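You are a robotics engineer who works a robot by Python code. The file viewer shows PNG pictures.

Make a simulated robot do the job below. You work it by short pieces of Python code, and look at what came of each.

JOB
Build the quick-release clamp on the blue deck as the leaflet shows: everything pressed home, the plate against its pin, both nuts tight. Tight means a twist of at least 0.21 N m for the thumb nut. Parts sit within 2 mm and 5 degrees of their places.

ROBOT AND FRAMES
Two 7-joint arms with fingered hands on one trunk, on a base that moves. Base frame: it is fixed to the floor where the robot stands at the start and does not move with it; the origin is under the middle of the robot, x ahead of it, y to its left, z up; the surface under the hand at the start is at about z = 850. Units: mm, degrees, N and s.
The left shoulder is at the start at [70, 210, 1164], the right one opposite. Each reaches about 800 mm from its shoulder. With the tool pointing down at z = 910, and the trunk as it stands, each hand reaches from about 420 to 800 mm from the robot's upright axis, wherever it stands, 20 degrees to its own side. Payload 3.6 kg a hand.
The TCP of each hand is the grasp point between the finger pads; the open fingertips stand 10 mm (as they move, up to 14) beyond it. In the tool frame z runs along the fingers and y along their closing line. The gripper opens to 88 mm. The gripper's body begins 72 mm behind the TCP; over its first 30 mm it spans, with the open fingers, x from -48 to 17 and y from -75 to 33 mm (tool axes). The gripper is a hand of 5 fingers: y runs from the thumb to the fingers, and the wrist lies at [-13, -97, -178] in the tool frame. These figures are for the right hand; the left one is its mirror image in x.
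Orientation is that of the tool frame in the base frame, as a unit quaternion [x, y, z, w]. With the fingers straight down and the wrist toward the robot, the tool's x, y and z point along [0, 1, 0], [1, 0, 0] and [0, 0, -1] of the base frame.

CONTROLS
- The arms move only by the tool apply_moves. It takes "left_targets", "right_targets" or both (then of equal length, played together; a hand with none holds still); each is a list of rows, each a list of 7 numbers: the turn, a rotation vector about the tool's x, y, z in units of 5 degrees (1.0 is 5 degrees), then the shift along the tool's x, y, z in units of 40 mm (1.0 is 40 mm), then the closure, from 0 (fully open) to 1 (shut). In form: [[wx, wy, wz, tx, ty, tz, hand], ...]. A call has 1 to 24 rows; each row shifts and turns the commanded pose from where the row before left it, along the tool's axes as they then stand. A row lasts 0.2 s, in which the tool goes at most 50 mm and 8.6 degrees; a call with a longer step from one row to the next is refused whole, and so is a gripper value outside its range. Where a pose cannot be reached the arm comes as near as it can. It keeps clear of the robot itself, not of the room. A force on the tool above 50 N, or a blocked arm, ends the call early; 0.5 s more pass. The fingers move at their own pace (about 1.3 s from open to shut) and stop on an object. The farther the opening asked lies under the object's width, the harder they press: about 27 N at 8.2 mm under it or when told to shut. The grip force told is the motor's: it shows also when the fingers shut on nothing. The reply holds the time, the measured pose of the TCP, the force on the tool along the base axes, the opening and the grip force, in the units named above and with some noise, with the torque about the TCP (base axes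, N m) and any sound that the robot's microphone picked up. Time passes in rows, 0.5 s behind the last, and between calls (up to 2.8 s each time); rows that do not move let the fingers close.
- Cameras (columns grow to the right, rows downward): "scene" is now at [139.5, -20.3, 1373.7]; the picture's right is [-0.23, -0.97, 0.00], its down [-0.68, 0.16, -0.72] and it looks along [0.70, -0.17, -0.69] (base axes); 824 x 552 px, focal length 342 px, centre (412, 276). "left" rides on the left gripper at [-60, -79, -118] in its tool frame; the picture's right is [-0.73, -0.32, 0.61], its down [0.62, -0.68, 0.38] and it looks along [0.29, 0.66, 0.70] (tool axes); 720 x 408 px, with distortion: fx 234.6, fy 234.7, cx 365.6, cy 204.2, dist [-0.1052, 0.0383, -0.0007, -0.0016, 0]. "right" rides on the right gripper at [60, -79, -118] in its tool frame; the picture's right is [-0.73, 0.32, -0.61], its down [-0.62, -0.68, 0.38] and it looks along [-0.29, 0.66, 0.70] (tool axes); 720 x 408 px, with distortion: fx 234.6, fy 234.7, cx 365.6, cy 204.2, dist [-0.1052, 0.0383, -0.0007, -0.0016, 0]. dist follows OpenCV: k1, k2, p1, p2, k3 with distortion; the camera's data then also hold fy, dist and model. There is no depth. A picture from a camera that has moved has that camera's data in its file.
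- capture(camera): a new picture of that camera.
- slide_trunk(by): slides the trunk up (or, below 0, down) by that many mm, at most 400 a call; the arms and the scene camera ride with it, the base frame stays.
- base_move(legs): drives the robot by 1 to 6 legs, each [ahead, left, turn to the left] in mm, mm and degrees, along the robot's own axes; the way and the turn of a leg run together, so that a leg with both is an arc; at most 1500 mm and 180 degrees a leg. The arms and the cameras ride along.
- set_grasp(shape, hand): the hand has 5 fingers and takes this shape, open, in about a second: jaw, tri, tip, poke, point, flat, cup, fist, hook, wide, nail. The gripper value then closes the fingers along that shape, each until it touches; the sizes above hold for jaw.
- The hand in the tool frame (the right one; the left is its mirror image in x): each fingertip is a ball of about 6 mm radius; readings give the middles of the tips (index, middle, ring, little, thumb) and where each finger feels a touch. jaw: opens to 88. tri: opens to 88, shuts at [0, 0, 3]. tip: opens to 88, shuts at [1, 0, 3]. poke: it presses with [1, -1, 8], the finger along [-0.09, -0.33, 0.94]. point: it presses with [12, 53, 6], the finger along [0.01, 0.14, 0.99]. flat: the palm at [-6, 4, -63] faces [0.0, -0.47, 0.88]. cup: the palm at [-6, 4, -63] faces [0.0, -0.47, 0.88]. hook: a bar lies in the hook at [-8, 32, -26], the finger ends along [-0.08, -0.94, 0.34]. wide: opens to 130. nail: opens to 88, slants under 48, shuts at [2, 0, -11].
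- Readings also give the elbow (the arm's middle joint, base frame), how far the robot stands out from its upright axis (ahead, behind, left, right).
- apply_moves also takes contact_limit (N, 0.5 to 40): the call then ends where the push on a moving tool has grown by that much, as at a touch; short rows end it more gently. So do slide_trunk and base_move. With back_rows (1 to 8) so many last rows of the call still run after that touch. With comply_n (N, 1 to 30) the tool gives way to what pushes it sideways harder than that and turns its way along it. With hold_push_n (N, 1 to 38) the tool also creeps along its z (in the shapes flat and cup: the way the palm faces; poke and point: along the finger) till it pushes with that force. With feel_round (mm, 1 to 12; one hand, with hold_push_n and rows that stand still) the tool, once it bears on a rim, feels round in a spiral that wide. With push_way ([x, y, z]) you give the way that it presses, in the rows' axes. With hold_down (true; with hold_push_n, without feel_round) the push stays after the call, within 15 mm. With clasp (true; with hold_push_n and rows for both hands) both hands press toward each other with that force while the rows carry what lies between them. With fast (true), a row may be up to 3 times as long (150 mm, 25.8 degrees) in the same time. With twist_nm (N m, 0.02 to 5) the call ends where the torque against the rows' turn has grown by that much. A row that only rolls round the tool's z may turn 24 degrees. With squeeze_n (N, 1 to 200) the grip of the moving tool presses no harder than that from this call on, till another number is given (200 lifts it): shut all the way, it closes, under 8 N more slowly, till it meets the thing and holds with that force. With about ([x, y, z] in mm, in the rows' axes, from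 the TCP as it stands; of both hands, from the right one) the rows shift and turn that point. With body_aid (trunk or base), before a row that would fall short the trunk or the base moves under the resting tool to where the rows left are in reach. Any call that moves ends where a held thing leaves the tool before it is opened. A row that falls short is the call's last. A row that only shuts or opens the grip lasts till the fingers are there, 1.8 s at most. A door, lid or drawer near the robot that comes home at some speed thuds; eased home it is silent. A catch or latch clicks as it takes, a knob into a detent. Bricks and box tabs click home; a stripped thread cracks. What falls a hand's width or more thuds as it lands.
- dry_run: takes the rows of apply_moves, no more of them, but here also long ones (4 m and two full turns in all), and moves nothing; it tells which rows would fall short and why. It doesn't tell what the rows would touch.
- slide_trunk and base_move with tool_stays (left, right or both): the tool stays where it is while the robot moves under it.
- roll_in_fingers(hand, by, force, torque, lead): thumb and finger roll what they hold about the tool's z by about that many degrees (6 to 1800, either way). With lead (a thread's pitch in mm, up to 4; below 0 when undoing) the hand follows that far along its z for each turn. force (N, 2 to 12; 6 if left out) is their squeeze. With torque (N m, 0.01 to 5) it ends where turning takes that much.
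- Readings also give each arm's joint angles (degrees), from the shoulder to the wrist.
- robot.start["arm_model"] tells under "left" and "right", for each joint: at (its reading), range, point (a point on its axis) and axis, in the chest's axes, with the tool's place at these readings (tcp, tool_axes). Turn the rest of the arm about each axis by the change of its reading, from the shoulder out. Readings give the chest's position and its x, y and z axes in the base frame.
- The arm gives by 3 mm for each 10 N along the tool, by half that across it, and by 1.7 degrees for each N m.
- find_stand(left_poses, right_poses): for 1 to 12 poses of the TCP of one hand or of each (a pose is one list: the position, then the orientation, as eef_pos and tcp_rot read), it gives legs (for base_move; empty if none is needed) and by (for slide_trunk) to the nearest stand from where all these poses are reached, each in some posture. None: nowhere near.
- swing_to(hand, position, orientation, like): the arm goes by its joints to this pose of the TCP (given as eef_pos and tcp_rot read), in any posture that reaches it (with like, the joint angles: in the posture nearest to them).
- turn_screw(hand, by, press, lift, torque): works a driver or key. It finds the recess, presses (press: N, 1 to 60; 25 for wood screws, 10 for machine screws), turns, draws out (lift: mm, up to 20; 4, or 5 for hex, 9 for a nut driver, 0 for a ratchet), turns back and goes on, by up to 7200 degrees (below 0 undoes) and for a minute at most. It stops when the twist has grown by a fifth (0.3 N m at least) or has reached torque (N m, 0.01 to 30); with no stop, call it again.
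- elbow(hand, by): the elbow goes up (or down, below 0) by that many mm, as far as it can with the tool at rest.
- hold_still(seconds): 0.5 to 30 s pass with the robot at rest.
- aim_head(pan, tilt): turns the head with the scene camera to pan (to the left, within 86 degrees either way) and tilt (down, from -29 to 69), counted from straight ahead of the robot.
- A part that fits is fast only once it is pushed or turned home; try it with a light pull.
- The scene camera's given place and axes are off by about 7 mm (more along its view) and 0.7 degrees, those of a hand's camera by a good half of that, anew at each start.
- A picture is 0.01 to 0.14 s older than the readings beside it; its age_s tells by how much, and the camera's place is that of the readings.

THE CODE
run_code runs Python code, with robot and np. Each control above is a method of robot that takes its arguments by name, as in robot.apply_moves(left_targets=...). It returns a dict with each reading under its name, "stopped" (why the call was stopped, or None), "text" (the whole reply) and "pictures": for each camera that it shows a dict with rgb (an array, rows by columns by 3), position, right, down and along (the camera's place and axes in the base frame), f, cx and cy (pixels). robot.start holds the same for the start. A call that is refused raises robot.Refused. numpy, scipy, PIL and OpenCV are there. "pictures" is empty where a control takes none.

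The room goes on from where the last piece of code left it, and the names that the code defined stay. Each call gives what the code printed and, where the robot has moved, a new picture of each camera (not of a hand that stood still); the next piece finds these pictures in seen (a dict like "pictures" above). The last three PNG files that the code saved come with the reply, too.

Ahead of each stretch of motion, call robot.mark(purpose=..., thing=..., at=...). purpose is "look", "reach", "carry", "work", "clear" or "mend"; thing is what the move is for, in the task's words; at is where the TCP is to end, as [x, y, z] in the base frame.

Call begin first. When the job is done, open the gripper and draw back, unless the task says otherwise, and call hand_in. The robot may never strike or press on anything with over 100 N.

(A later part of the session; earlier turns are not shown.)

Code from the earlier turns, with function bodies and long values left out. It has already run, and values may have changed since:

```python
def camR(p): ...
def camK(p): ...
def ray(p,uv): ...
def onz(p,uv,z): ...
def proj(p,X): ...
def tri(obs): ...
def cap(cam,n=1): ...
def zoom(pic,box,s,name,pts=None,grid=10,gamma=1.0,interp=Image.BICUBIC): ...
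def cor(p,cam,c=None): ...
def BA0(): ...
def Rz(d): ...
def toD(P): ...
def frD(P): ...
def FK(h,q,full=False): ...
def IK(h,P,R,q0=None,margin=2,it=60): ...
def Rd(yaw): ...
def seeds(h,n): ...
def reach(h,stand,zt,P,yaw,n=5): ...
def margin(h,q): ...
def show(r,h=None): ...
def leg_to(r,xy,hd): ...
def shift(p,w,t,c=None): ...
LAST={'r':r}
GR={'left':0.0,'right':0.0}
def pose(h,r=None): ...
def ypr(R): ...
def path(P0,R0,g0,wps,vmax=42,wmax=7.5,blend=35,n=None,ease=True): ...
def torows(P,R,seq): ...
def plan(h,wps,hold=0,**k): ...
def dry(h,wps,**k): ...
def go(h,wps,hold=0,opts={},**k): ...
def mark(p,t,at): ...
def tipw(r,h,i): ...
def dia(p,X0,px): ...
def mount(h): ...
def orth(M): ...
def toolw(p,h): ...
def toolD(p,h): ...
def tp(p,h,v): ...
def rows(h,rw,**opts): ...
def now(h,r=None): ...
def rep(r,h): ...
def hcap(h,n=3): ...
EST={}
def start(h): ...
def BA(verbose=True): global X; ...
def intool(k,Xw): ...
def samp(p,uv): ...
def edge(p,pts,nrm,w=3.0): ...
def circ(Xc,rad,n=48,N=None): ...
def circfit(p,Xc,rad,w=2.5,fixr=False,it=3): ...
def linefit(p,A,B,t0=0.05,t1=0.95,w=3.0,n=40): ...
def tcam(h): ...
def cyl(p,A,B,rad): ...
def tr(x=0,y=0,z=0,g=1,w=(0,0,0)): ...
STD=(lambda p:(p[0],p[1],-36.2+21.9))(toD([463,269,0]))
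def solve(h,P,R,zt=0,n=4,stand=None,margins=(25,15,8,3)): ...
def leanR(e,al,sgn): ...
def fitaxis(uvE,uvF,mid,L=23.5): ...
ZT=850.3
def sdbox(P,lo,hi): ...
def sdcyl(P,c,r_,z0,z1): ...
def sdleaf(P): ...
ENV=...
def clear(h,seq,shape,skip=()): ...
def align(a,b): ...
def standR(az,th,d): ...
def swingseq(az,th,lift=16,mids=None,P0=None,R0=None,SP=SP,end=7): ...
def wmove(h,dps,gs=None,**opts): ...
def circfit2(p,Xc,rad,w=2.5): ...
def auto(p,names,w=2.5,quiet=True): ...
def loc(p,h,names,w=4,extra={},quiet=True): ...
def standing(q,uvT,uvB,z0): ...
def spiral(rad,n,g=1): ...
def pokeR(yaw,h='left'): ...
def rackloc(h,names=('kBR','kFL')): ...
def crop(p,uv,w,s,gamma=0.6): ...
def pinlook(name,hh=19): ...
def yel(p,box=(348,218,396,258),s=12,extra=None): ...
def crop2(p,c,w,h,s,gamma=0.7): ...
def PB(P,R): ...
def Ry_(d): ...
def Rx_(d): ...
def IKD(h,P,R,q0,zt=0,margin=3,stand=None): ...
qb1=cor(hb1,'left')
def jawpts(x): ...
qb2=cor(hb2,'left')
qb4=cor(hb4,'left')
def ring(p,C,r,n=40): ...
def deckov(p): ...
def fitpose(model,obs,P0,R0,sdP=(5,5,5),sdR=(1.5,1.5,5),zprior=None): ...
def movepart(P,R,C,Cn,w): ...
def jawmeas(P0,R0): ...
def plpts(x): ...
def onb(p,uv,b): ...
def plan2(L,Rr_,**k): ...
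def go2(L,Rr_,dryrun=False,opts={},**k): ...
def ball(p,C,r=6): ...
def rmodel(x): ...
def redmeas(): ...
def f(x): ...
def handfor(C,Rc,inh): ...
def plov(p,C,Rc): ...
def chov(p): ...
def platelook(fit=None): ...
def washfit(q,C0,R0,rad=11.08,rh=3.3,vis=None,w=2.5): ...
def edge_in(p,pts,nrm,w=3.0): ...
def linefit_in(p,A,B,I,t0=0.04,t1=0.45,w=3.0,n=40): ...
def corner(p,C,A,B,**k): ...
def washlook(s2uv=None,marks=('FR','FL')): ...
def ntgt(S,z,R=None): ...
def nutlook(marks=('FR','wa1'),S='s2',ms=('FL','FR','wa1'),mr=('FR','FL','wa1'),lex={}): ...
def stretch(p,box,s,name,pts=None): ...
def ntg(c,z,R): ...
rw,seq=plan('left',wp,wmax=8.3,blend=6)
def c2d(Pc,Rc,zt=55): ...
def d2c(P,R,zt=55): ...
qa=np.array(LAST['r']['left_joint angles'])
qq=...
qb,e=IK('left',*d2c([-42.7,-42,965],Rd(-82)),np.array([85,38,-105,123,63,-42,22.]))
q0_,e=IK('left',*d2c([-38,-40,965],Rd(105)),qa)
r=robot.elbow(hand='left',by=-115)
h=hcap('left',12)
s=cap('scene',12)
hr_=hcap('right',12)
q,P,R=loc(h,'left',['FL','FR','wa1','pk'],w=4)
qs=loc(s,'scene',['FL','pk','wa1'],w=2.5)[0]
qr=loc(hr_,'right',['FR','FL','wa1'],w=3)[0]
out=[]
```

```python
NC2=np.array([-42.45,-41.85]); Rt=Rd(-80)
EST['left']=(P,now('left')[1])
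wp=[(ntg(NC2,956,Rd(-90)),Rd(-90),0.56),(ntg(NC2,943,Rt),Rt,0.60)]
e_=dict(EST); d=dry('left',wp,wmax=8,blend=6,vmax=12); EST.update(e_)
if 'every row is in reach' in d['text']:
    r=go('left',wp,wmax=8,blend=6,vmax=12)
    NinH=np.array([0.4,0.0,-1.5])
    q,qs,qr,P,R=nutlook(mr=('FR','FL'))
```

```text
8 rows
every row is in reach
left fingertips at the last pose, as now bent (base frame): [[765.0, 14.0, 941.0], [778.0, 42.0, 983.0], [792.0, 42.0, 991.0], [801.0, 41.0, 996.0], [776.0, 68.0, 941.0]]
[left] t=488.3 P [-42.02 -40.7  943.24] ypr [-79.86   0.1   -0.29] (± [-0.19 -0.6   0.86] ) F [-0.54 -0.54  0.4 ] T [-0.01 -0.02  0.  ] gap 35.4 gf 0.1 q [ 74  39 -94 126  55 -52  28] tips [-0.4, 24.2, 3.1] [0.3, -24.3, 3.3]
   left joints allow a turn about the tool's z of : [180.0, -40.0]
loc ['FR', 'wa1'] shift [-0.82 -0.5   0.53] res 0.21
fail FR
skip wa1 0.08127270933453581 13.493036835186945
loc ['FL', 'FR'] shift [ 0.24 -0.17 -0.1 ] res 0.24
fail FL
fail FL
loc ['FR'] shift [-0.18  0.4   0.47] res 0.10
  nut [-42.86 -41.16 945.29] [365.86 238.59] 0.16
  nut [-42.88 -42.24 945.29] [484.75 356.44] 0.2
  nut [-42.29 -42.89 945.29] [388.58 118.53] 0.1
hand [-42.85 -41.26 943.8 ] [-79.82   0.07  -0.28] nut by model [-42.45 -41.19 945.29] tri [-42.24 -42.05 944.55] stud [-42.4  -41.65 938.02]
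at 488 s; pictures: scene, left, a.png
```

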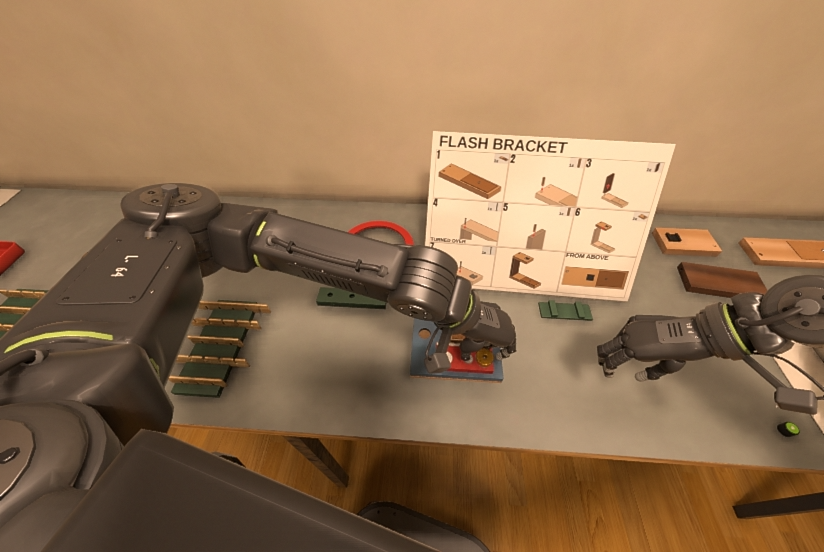

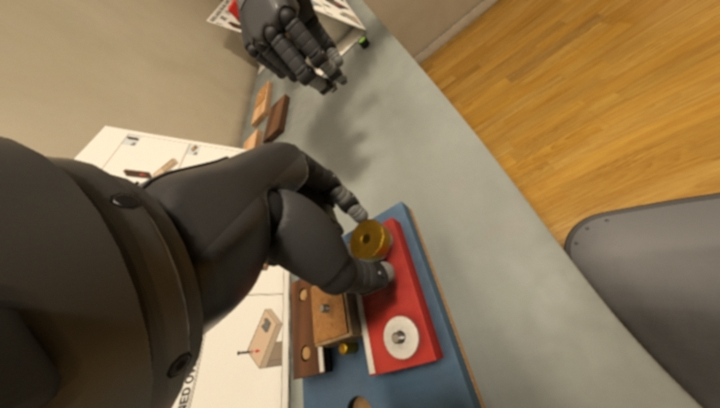

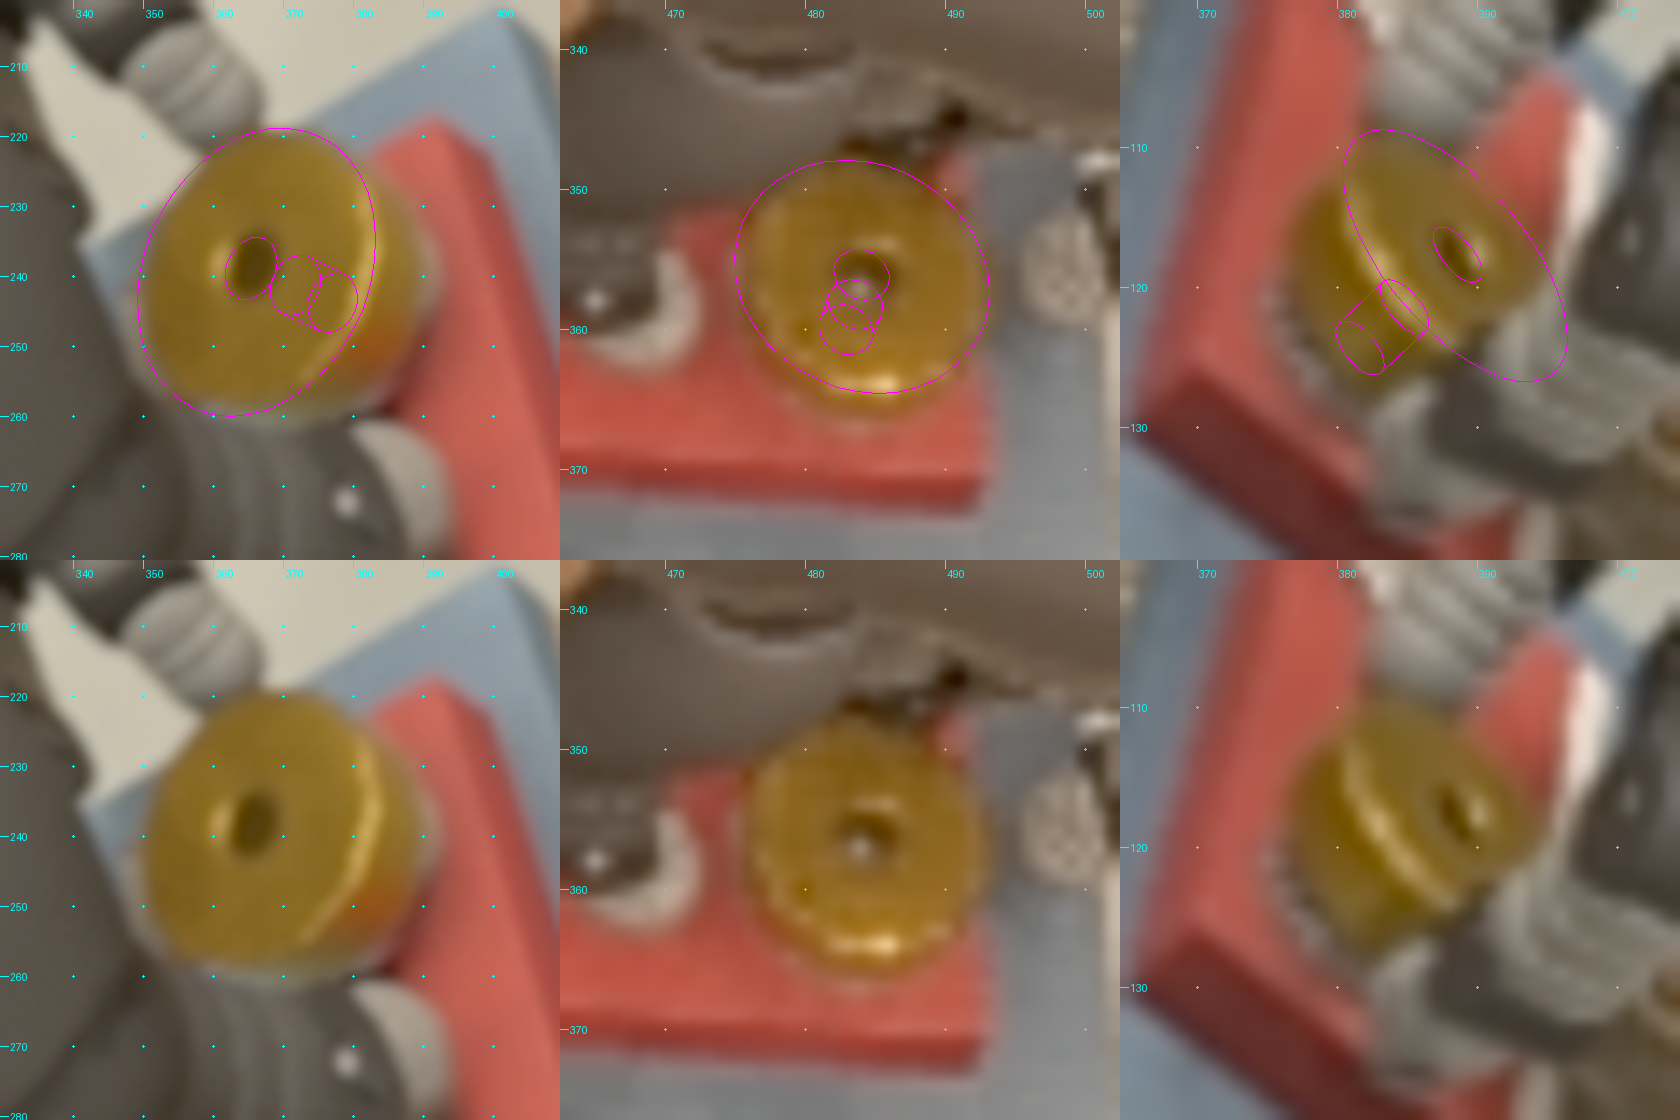

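```python
mark('work','thumb nut',[-42.8,-41.5,943])
r=rows('left',[tr(y=0.4,z=0.7,g=0.64),tr(g=1)],squeeze_n=200)
print(r['left_touch'],r['left_fingertips'])
def tz(r): return -r['left_torque'][2]
r=rows('left',[tr(w=(0,0,2.0))]*6,twist_nm=0.28)
print(r['left_torque'],r['left_fingertips'])
h=hcap('left',6); q=cor(h,'left'); zoom(q,(330,195,410,290),10,'a.png',gamma=0.65)
```

```text
[left] t=489.8 P [-42.68 -41.87 941.98] ypr [-79.91   0.05  -0.17] (± [-0.12 -0.64  0.92] ) F [-1.39  0.52 -0.7 ] T [0.01 0.   0.02] gap 25.9 gf 12.0 q [ 73  39 -94 125  54 -52  29] tips [0.2, 16.8, 3.5] [-0.6, -17.2, 1.9]
   left_touch : [[-0.3, 14.2, 2.7], None, None, None, [0.3, -14.2, 2.5]]
   left joints allow a turn about the tool's z of : [180.0, -40.0]
[[-0.3, 14.2, 2.7], None, None, None, [0.3, -14.2, 2.5]] [[0.2, 16.8, 3.5], [6.8, -2.4, -46.4], [21.0, -5.9, -50.1], [30.0, -7.1, -55.7], [-0.6, -17.2, 1.9]]
[left] t=491.6 P [-44.92 -41.96 943.13] ypr [-91.52   0.17  -0.39] (± [-0.65 -0.37  0.27] ) F [-6.26 -0.25 -0.1 ] T [-0.02  0.02  0.08] gap 20.2 gf 27.1 q [ 76  38 -96 122  68 -47  10] tips [-1.6, 14.9, 1.8] [-5.0, -13.4, 2.2]
   left_touch : [[0.4, 11.6, 2.0], None, None, None, [-3.3, -12.0, 1.9]]
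   left joints allow a turn about the tool's z of : [170.0, -50.0]
[-0.01, 0.03, 0.08] [[-1.6, 14.9, 1.8], [7.0, -1.7, -48.5], [21.1, -3.5, -54.9], [31.8, -4.1, -59.5], [-5.0, -13.4, 2.2]]
at 492 s; pictures: scene, left, a.png
```

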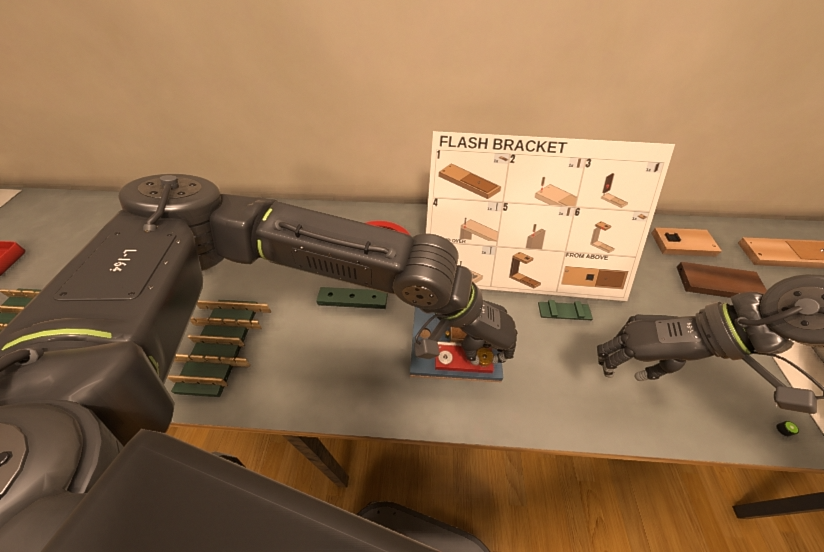

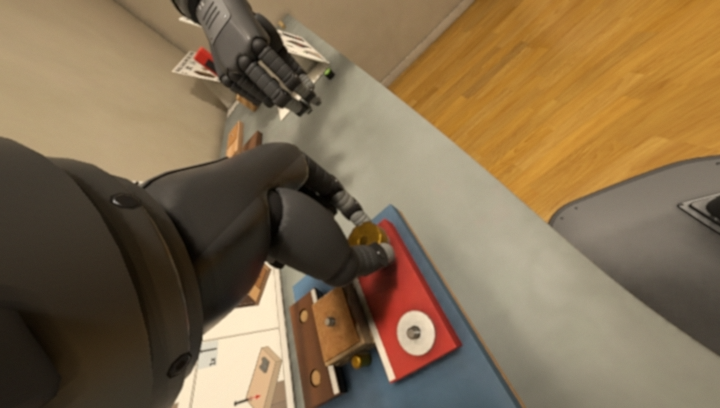

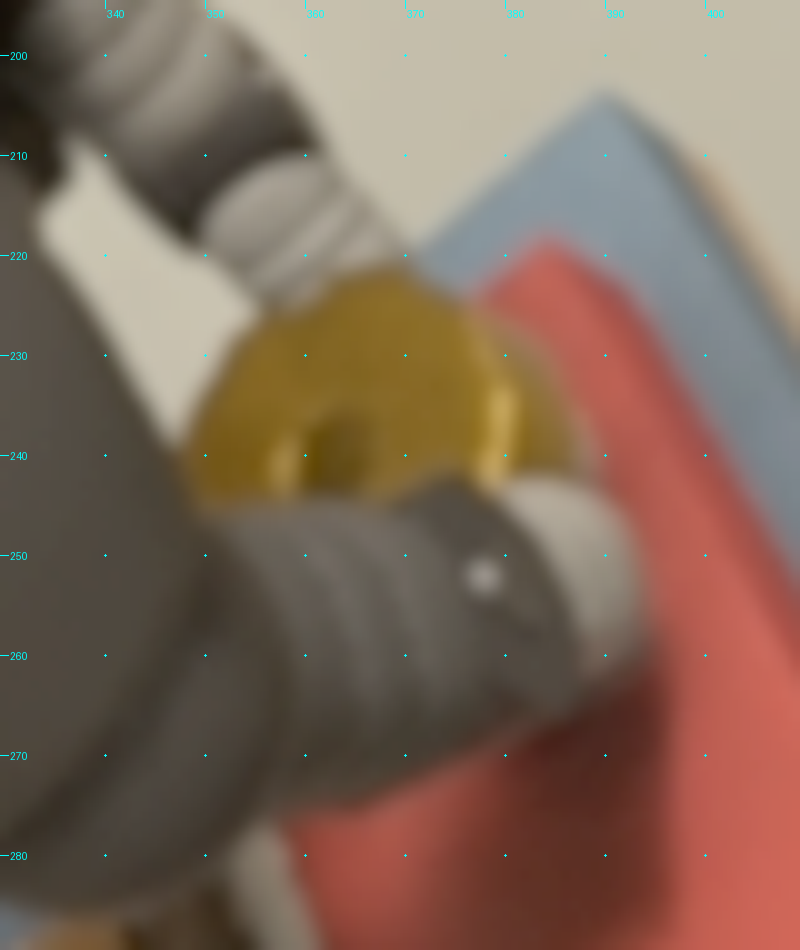

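```python
mark('mend','thumb nut',[-42.6,-42,943])
r=rows('left',[tr(g=0.55)])
P,R=now('left')
r=rows('left',torows(P,R,[(P+[0,0,8],Rd(-86),0.45),(np.array([-42.6,-42,957.5]),Rd(-79),0.3)]))
r=robot.set_grasp(shape='tri',hand='left'); GR['left']=0; rep(r,'left')
h=hcap('left',8); q,P,R=loc(h,'left',['FR','wa1'],w=5); print(P); 
stretch(q,(358,218,414,274),17,'a.png')
```

```text
[left] t=493.7 P [-43.49 -42.51 942.04] ypr [-91.61   0.27  -0.32] (± [ 0.1  -1.21  0.86] ) F [-0.45  0.04 -0.2 ] T [0.02 0.02 0.01] gap 39.5 gf 0.1 q [ 76  38 -96 122  67 -47  10] tips [-0.3, 25.0, 2.8] [0.3, -27.2, 2.8]
   left_mean force : [-1.87, 1.09, 0.09]
   right_mean force : [0.05, 0.14, -0.1]
   left joints allow a turn about the tool's z of : [170.0, -50.0]
[left] t=494.7 P [-40.1  -42.46 957.67] ypr [-79.38  -0.59   0.02] (± [ 0.11 -0.33 -0.47] ) F [ 0.58 -0.63  0.6 ] T [ 0.01  0.01 -0.01] gap 62.2 gf 0.1 q [ 75  39 -92 127  56 -53  29] tips [-0.1, 35.7, 4.1] [-0.4, -36.5, 3.0]
   left joints allow a turn about the tool's z of : [180.0, -140.0]
[left] t=495.6 P [-40.73 -41.94 958.72] ypr [-79.51  -0.58   0.01] (± [-0.3   0.13  0.08] ) F [ 0.61 -0.18  1.2 ] T [-0.02  0.    0.01] gap 79.9 gf 0.2 q [ 75  39 -92 127  56 -53  29] tips [-6.0, 48.1, 3.5] [0.0, -50.5, 0.9]
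loc ['FR', 'wa1'] shift [-0.52  0.37 -0.18] res 0.21
[-41.26 -41.55 958.53]
at 501 s; pictures: scene, left, a.png
```

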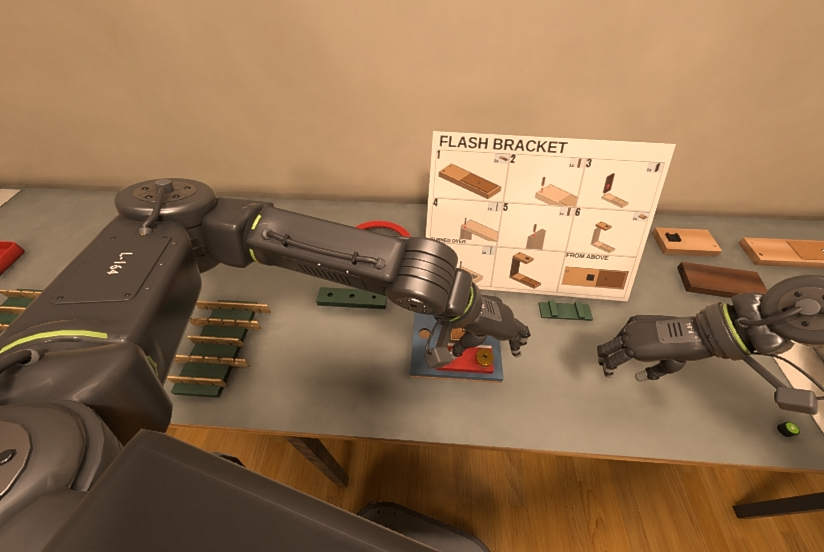

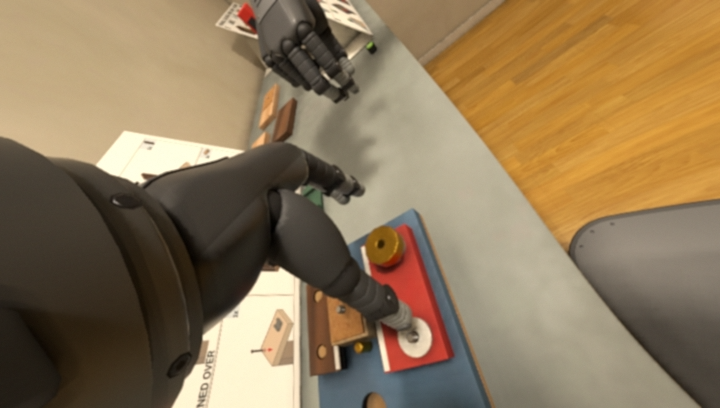

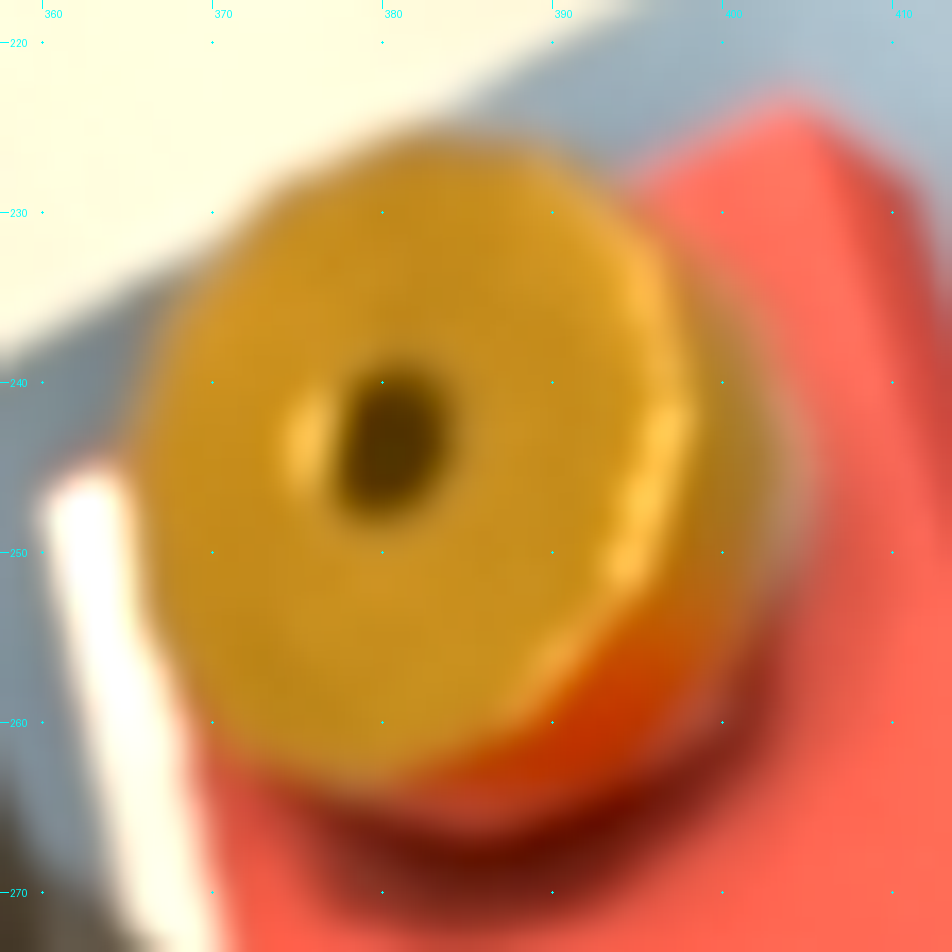

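```python
print(r['left_fingertips'])
Rt=Rd(-76)
t=np.array([NC2[0],NC2[1],0.])-Rt@np.array([0.7,-0.3,0]); t[2]=942.6
P0=P.copy(); R0=now('left')[1]
seq=[(np.r_[t[:2],956.5],Rt,0.35),(np.r_[t[:2],953],Rt,0.56),(np.r_[t[:2],948],Rt,0.58),(t,Rt,0.58)]
mark('reach','thumb nut',t)
r=rows('left',torows(P0,R0,seq)); print(r['left_fingertips'])
NinH=np.array([0.7,-0.3,-1.9])
q,qs,qr,P,R=nutlook(mr=('FR','FL'),ms=('FL','FR'))
print(R.T@(np.r_[NC2,944.5]-P))
```

```text
[[-6.0, 48.1, 3.5], [7.0, 42.7, 3.9], [21.0, -5.7, -47.4], [29.9, -7.1, -51.4], [0.0, -50.5, 0.9]]
[left] t=505.1 P [-43.76 -42.19 942.71] ypr [-76.08   0.43   0.17] (± [-0.36 -0.53  1.39] ) F [-0.09 -1.11  0.4 ] T [-0.03 -0.03 -0.03] gap 33.5 gf 0.1 q [ 72  38 -93 127  51 -56  34] tips [-7.2, 22.9, 2.8] [0.9, -19.6, 1.7]
   left joints allow a turn about the tool's z of : [190.0, -140.0]
[[-7.2, 22.9, 2.8], [7.6, 23.1, 4.0], [21.0, -5.7, -47.4], [30.4, -7.6, -53.1], [0.9, -19.6, 1.7]]
loc ['FR', 'wa1'] shift [ 0.03  0.2  -0.17] res 0.34
fail FR
fail FR
loc ['FL'] shift [ 0.01 -0.34 -0.01] res 0.07
loc ['FR', 'FL'] shift [-0.85  0.98  0.51] res 0.12
  nut [-42.57 -41.84 944.46] [364.09 239.13] 0.1
  nut [-42.7  -42.22 944.46] [484.45 356.34] 0.05
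  nut [-43.65 -40.12 944.46] [387.59 117.38] 0.08
hand [-43.7  -41.96 942.55] [-76.08   0.46   0.15] nut by model [-43.09 -41.52 944.46] tri [-43.57 -41.59 945.45] stud [-42.4  -41.65 938.02]
[ 1.24  0.18 -1.94]
at 505 s; pictures: scene, left, a.png
```

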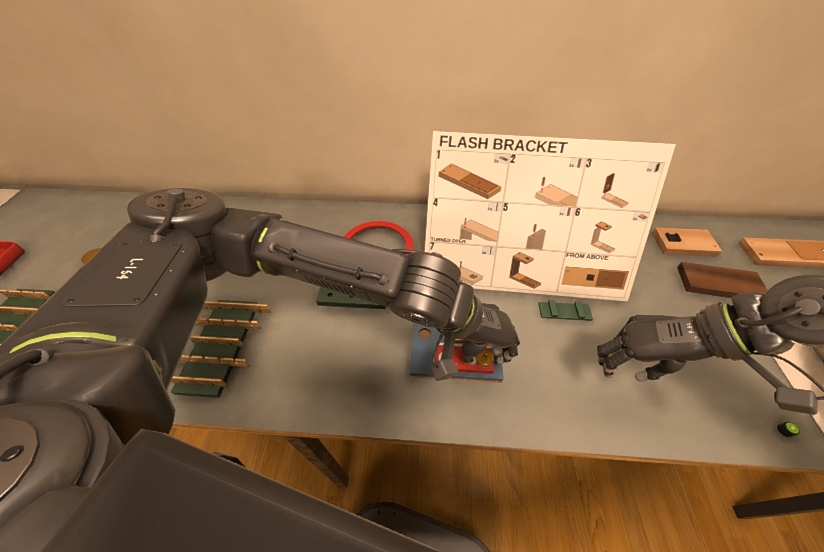

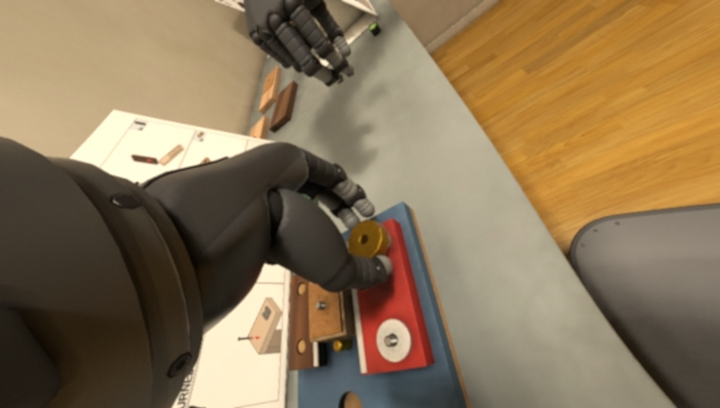

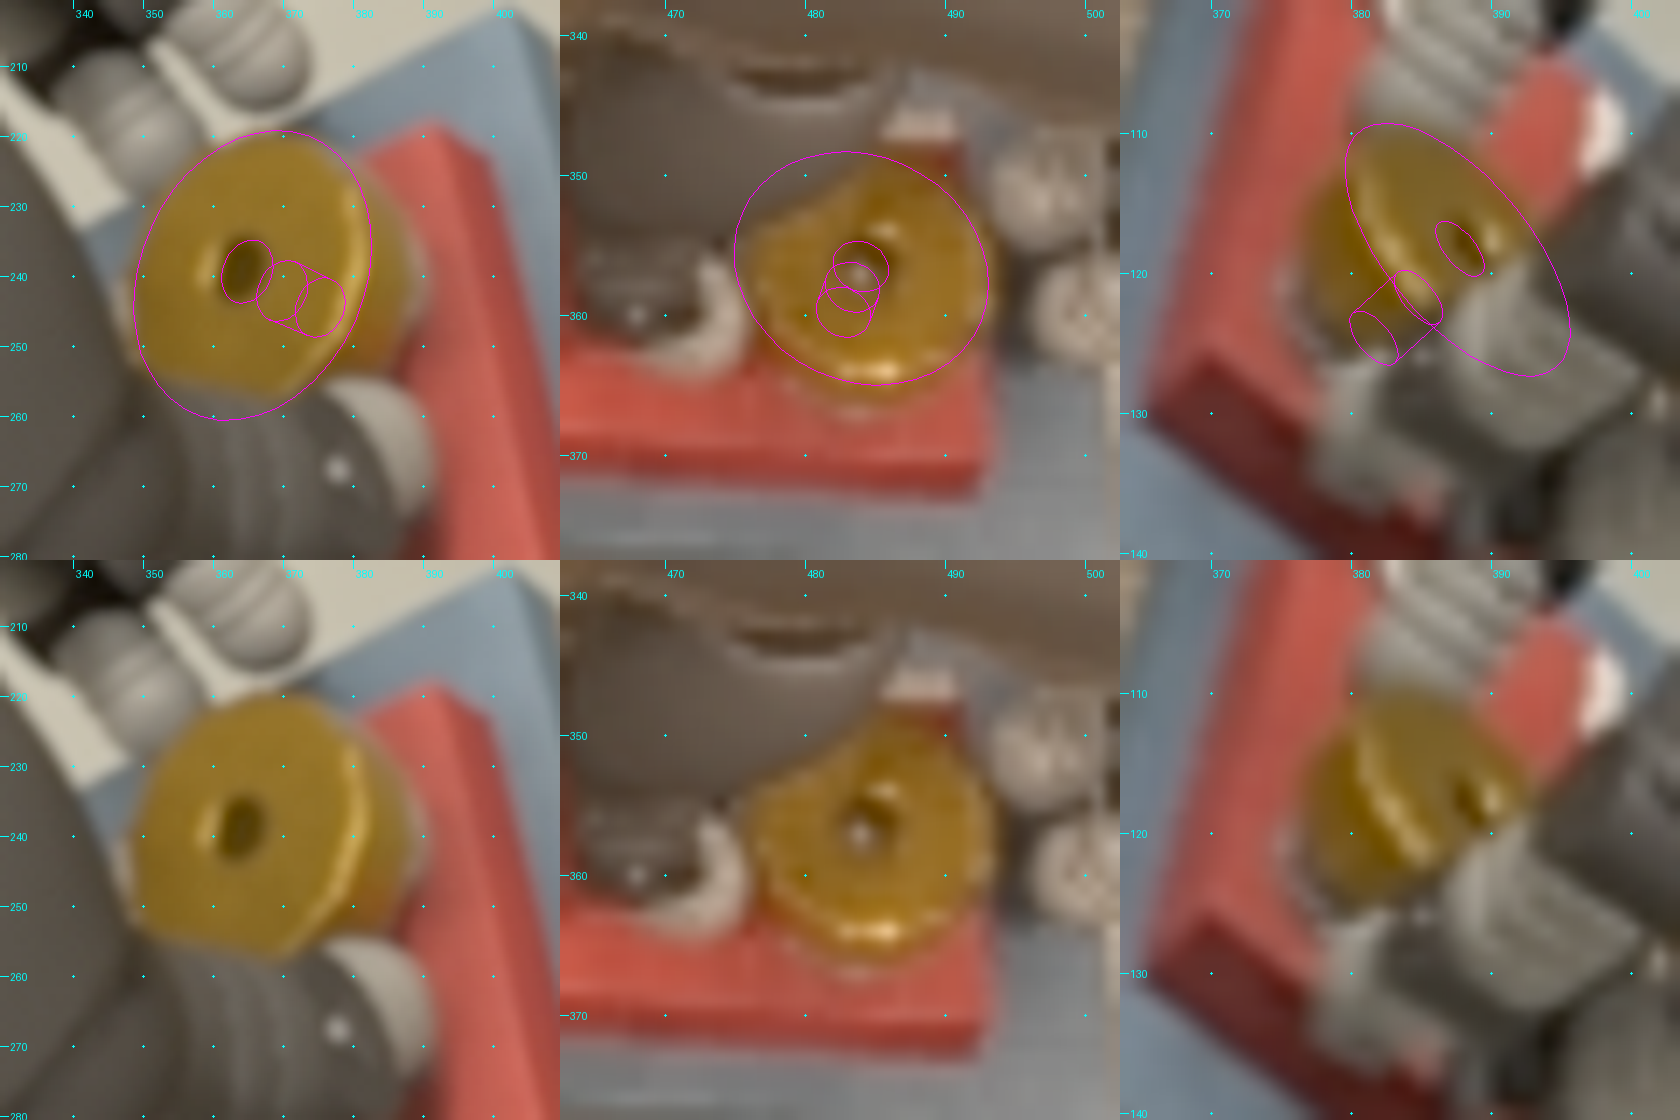

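```python
mark('work','thumb nut',[-42.5,-42,942.6])
r=rows('left',[tr(x=1.3,y=0.3,g=0.63),tr(g=1),tr(g=1),tr(g=1)])
print(r['left_fingertips'])
if abs(r['left_fingertips'][4][0])<3.5 and r['left_finger_gap']>15:
    r=rows('left',[tr(w=(0,0,2.0))]*6,twist_nm=0.28)
    print(r['left_torque'],r['left_fingertips'])
h=hcap('left',6); q=cor(h,'left'); zoom(q,(330,195,410,290),10,'a.png',gamma=0.65)
```

```text
[left] t=507.0 P [-41.17 -42.63 941.76] ypr [-75.81   0.48   0.14] (± [-0.48  0.47 -0.16] ) F [-0.47  1.43 -0.1 ] T [-0.02 -0.01  0.04] gap 16.2 gf 27.0 q [ 72  38 -93 126  51 -56  34] tips [-9.2, 12.8, 2.9] [-3.0, -17.2, 1.9]
   left_mean force : [-0.13, 1.1, 0.01]
   left_touch : [[-8.0, 10.1, 3.3], [6.8, 10.9, 2.7], None, None, [-2.0, -12.8, 2.4]]
   right_mean force : [0.2, 0.02, -0.19]
   left joints allow a turn about the tool's z of : [180.0, -140.0]
[[-9.2, 12.8, 2.9], [6.6, 14.1, 1.7], [21.2, -5.8, -51.5], [30.5, -7.1, -56.1], [-3.0, -17.2, 1.9]]
[left] t=509.0 P [-41.59 -41.68 941.14] ypr [-87.35   0.36  -0.02] (± [-0.19 -0.42  0.56] ) F [-0.28 -1.19  0.  ] T [ 0.02 -0.    0.25] gap 16.0 gf 27.3 q [ 76  38 -96 123  62 -48  17] tips [-6.8, 15.0, 3.1] [-4.5, -15.9, 2.3]
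   left_touch : [[-5.8, 11.8, 3.2], [6.3, 11.0, 2.2], None, None, [-3.5, -12.9, 2.1]]
   left joints allow a turn about the tool's z of : [170.0, -150.0]
[0.02, -0.01, 0.25] [[-6.8, 15.0, 3.1], [8.4, 13.7, 3.1], [21.5, -3.9, -54.9], [30.8, -4.0, -59.0], [-4.5, -15.9, 2.3]]
at 509 s; pictures: scene, left, a.png
```

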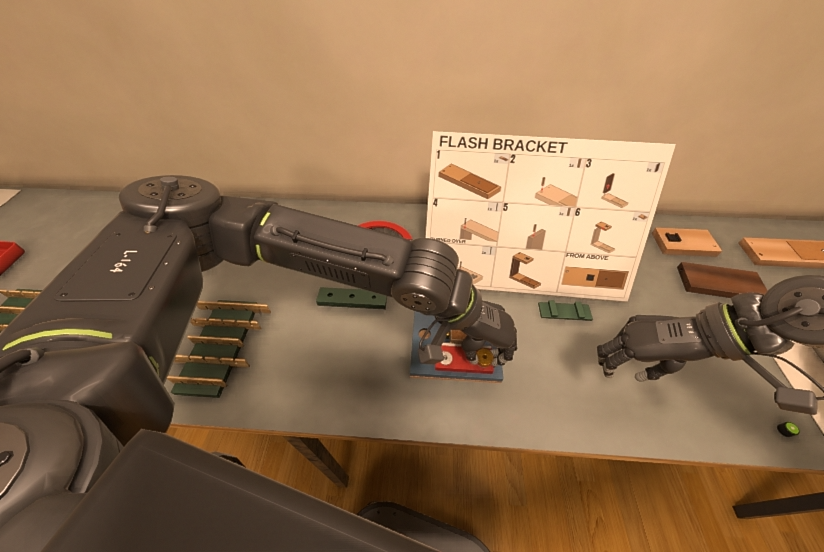

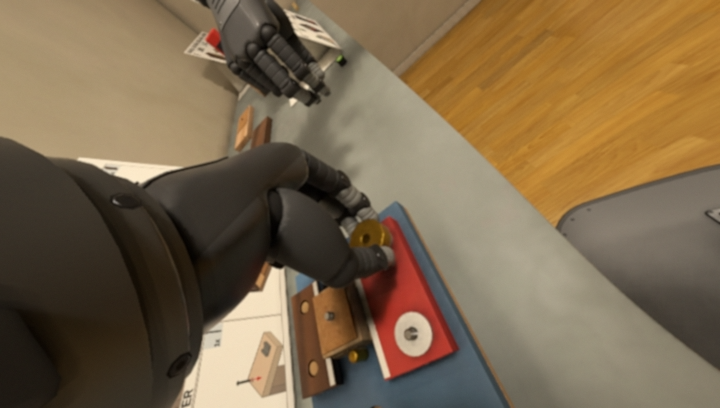

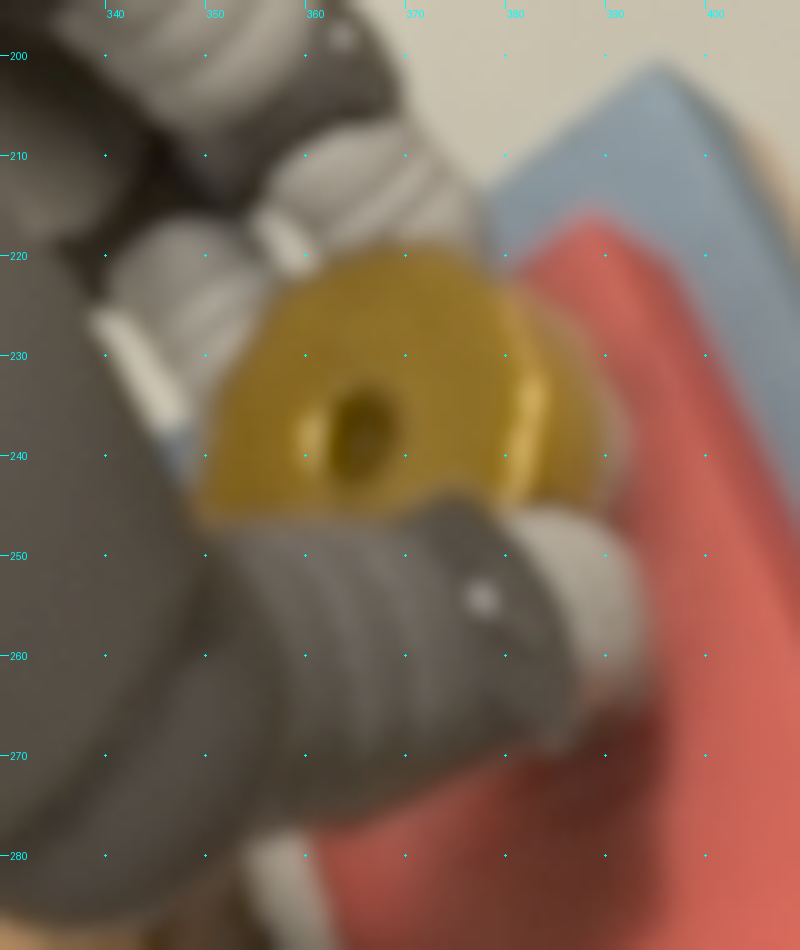

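```python
r=rows('left',[tr(w=(0,0,1.5))]*3)
T=[r['left_torque'][2]]
for i in range(2):
    r=robot.hold_still(seconds=0.5); T.append(r['left_torque'][2])
print(T,r['left_fingertips'],r['left_touch'],r['left_mean force']); LAST['r']=r
h=hcap('left',6); q=cor(h,'left'); zoom(q,(330,195,410,290),10,'a.png',gamma=0.65)
```

```text
[left] t=509.9 P [-42.39 -41.75 941.55] ypr [-91.39   0.36  -0.12] (± [ 0.2  -0.41  0.25] ) F [-0.98 -0.5   1.  ] T [-0.03 -0.01  0.33] gap 16.1 gf 27.2 q [ 77  38 -96 122  67 -47  10] tips [-6.8, 15.0, 3.1] [-4.5, -15.9, 2.3]
   left_touch : [[-6.4, 11.9, 3.3], [6.6, 11.1, 2.8], None, None, [-2.7, -13.8, 2.0]]
   left joints allow a turn about the tool's z of : [170.0, -50.0]
[0.33, 0.36, 0.36] [[-6.8, 15.0, 3.1], [8.4, 13.7, 3.1], [21.5, -3.9, -54.9], [30.8, -4.0, -59.0], [-4.4, -16.7, 2.6]] [[-6.5, 11.7, 3.4], [6.4, 11.8, 2.6], None, None, [-3.7, -14.3, 2.0]] [-1.46, 0.77, 0.0]
at 511 s; pictures: scene, left, a.png
```

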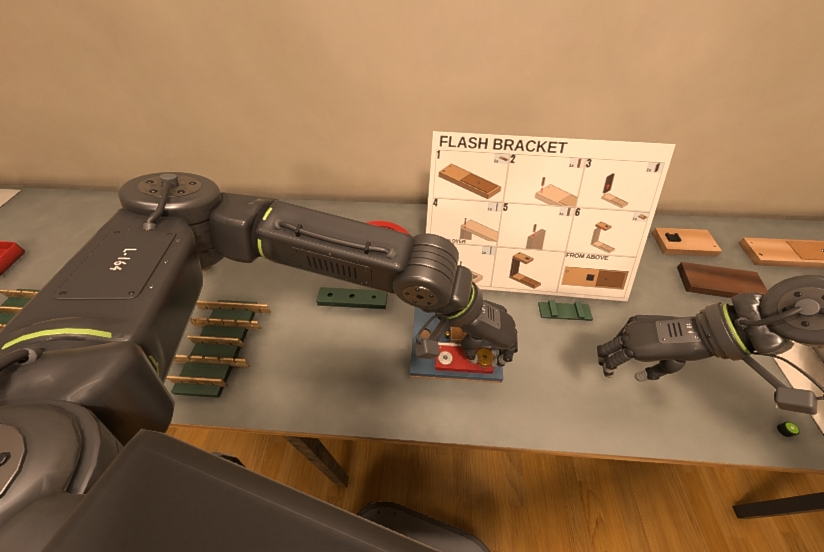

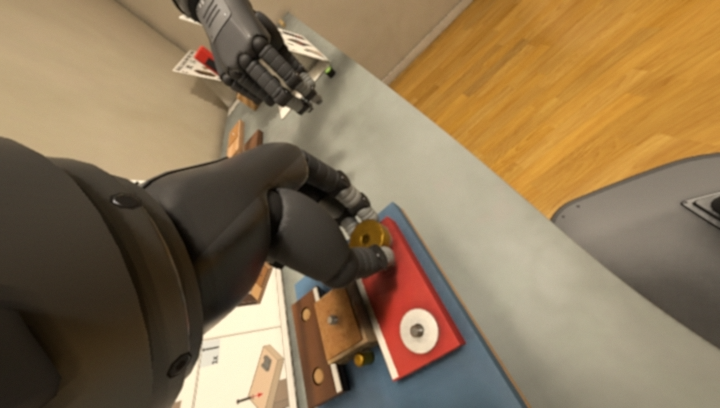

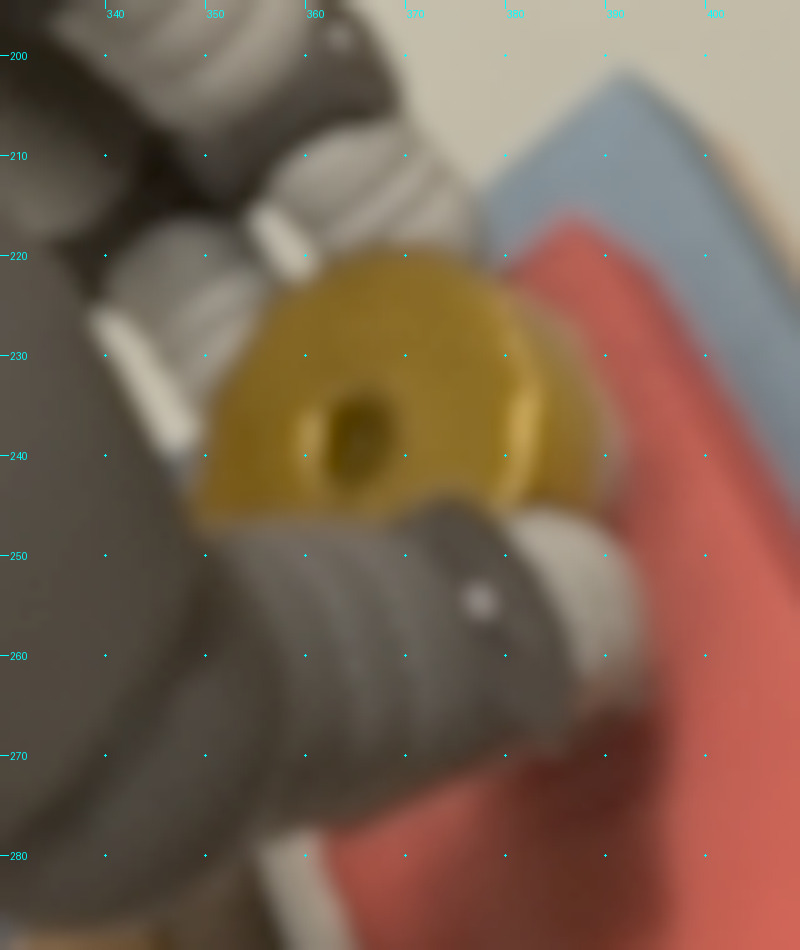

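```python
res=tri([(qb1,(332.5,156.5)),(qb2,(307.5,135.8)),(qb4,(321.7,146.7))]); print(toD(res[0]),res[1])
for p_,uv in [(qb1,(332.5,156.5)),(qb2,(307.5,135.8)),(qb4,(321.7,146.7))]: print(toD(onz(p_,uv,862.5)))
N2=toD(onz(qb4,(321.7,146.7),862.5))
uv=np.ravel(proj(qb4,frD(N2))); zoom(qb4,(uv[0]-25,uv[1]-25,uv[0]+25,uv[1]+25),16,'a.png',gamma=0.6,pts=cyl(qb4,frD([N2[0],N2[1],ZT]),frD(N2),13.8))
zoom(qb4,(150,0,600,300),3,'b.png',gamma=0.8,grid=50)
for k in ENV: 
    try: print(k, ENV[k](np.array([[N2[0],N2[1],870.]])))
    except Exception as e: print(k,e)
```

```text
[171.82 554.49 857.85] [array([-0.2, -0. ]), array([-0. , -0.3]), array([0.3, 0.3])]
[176.14 548.03 862.5 ]
[177.24 545.56 862.5 ]
[175.77 548.33 862.5 ]
table [19.7]
deck [489.48]
s1 [572.12]
s2 [627.73]
rack [277.04]
pin [389.87]
nut1 [413.86]
leaf [482.33]
ring [288.81]
slats [95.09]
wall [264.23]
red [712.15]
wash [725.48]
leaf2 [1125.62]
bowl [93.24]
dow2 [592.78]
at 511 s; pictures: a.png, b.png
```

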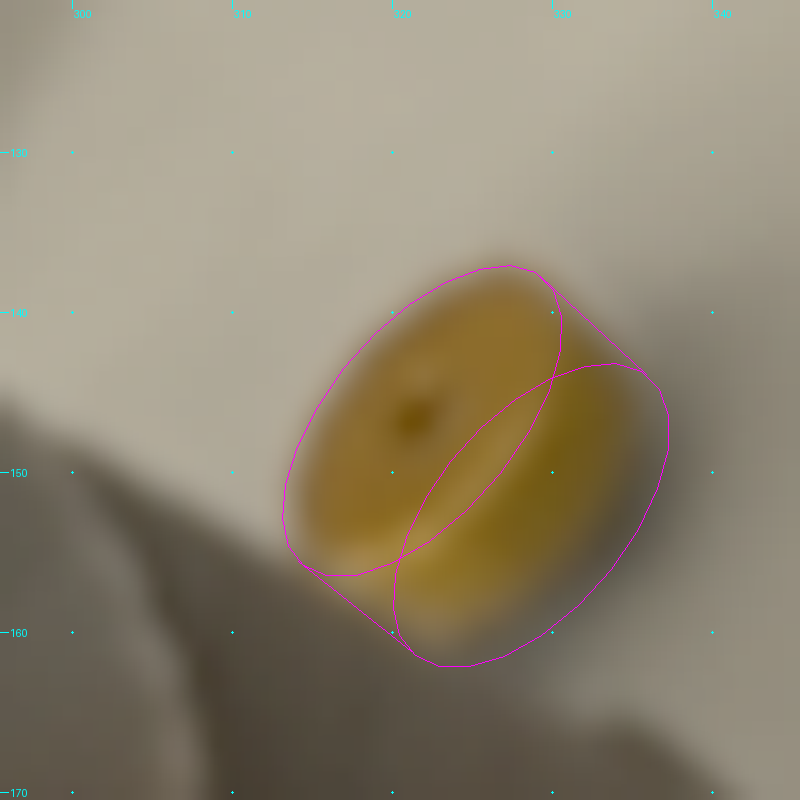

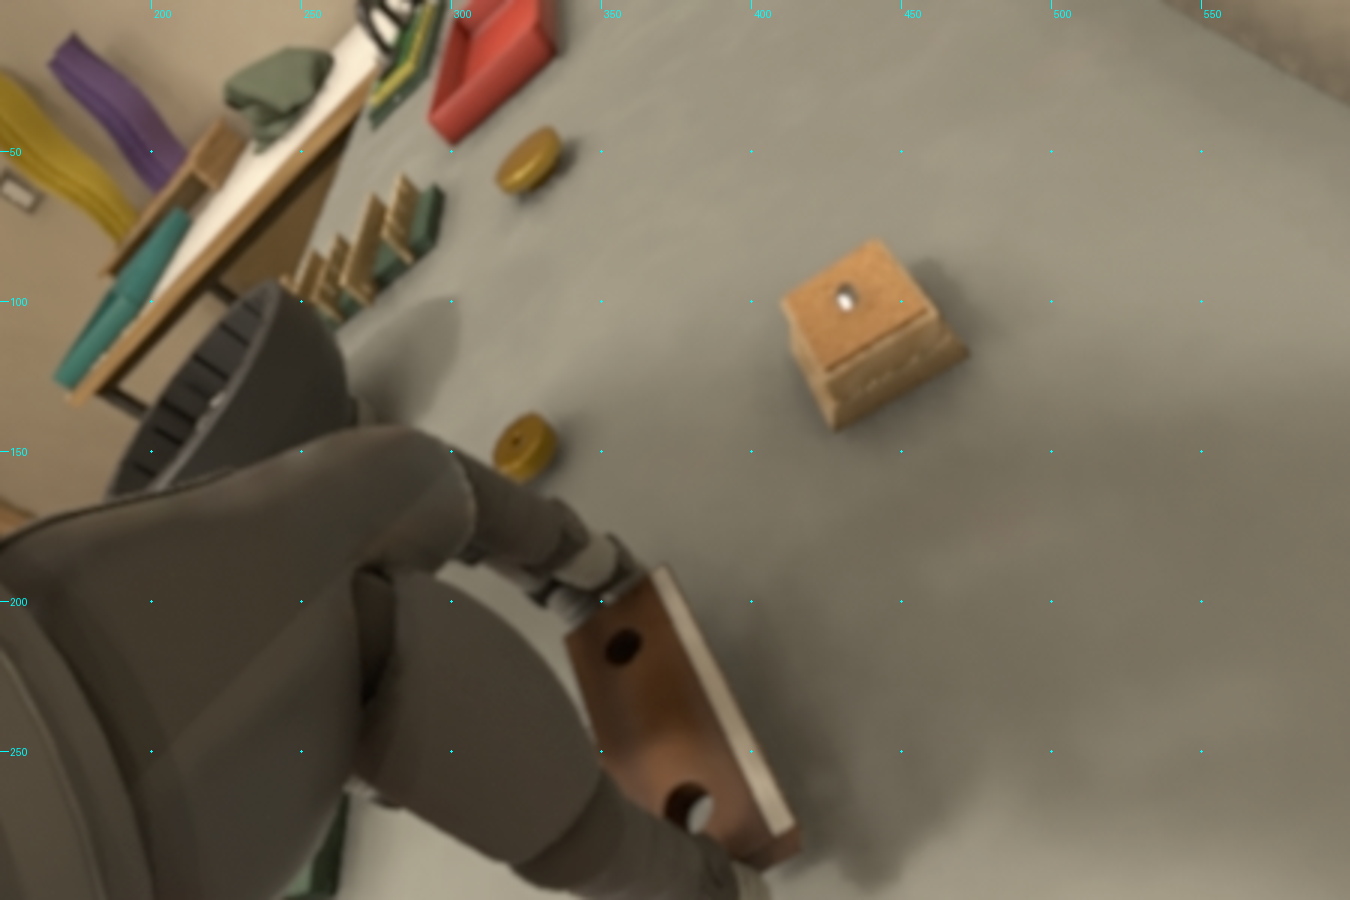

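```python
N2=np.array([176.,548.3,862.3]); Rn2=Rd(-30)
mark('clear','thumb nut',[-42,-42,965])
r=rows('left',[tr(g=0.55)])
wp=[(np.array([-41,-38,972.]),Rd(-88),0.5),(np.array([20,130,1000.]),Rd(-70),0.4),(np.array([140,440,975.]),Rd(-38),0.3),(np.array([N2[0],N2[1],905.]),Rn2,0.2)]
d=dry('left',wp,blend=20); rw,seq=plan('left',wp,blend=20); clear('left',seq,'tri'); print(np.round([s_[0] for s_ in seq[:5]]))
print(solve('left',[N2[0],N2[1],861],Rn2,zt=55))
```

```text
[left] t=512.7 P [-41.55 -41.68 941.24] ypr [-91.99   0.34  -0.1 ] (± [-0.41 -0.5   0.36] ) F [-0.06  0.41 -0.8 ] T [-0.01  0.06  0.01] gap 39.2 gf 0.1 q [ 77  38 -96 121  68 -47  10] tips [-6.0, 25.4, 3.7] [0.2, -26.8, 3.2]
   left_mean force : [-0.56, 0.03, -0.27]
   right_mean force : [-0.14, 0.04, -0.15]
   left joints allow a turn about the tool's z of : [170.0, -50.0]
18 rows
every row is in reach
left fingertips at the last pose, as now bent (base frame): [[1204.0, 480.0, 903.0], [1216.0, 488.0, 904.0], [1207.0, 522.0, 954.0], [1215.0, 529.0, 959.0], [1178.0, 525.0, 904.0]]
clearance {'s2': (16.3, 0, (-7, 10, 3))}
[[-41. -39. 962.]
 [-31.  -9. 977.]
 [-17.  28. 983.]
 [ -4.  65. 989.]
 [ 10. 102. 995.]]
(25, array([ 47.54,  76.71, -74.32,  49.97, 138.74, -43.92, -69.56]), np.float64(567.1557726239632))
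at 513 s; pictures: scene, left
```

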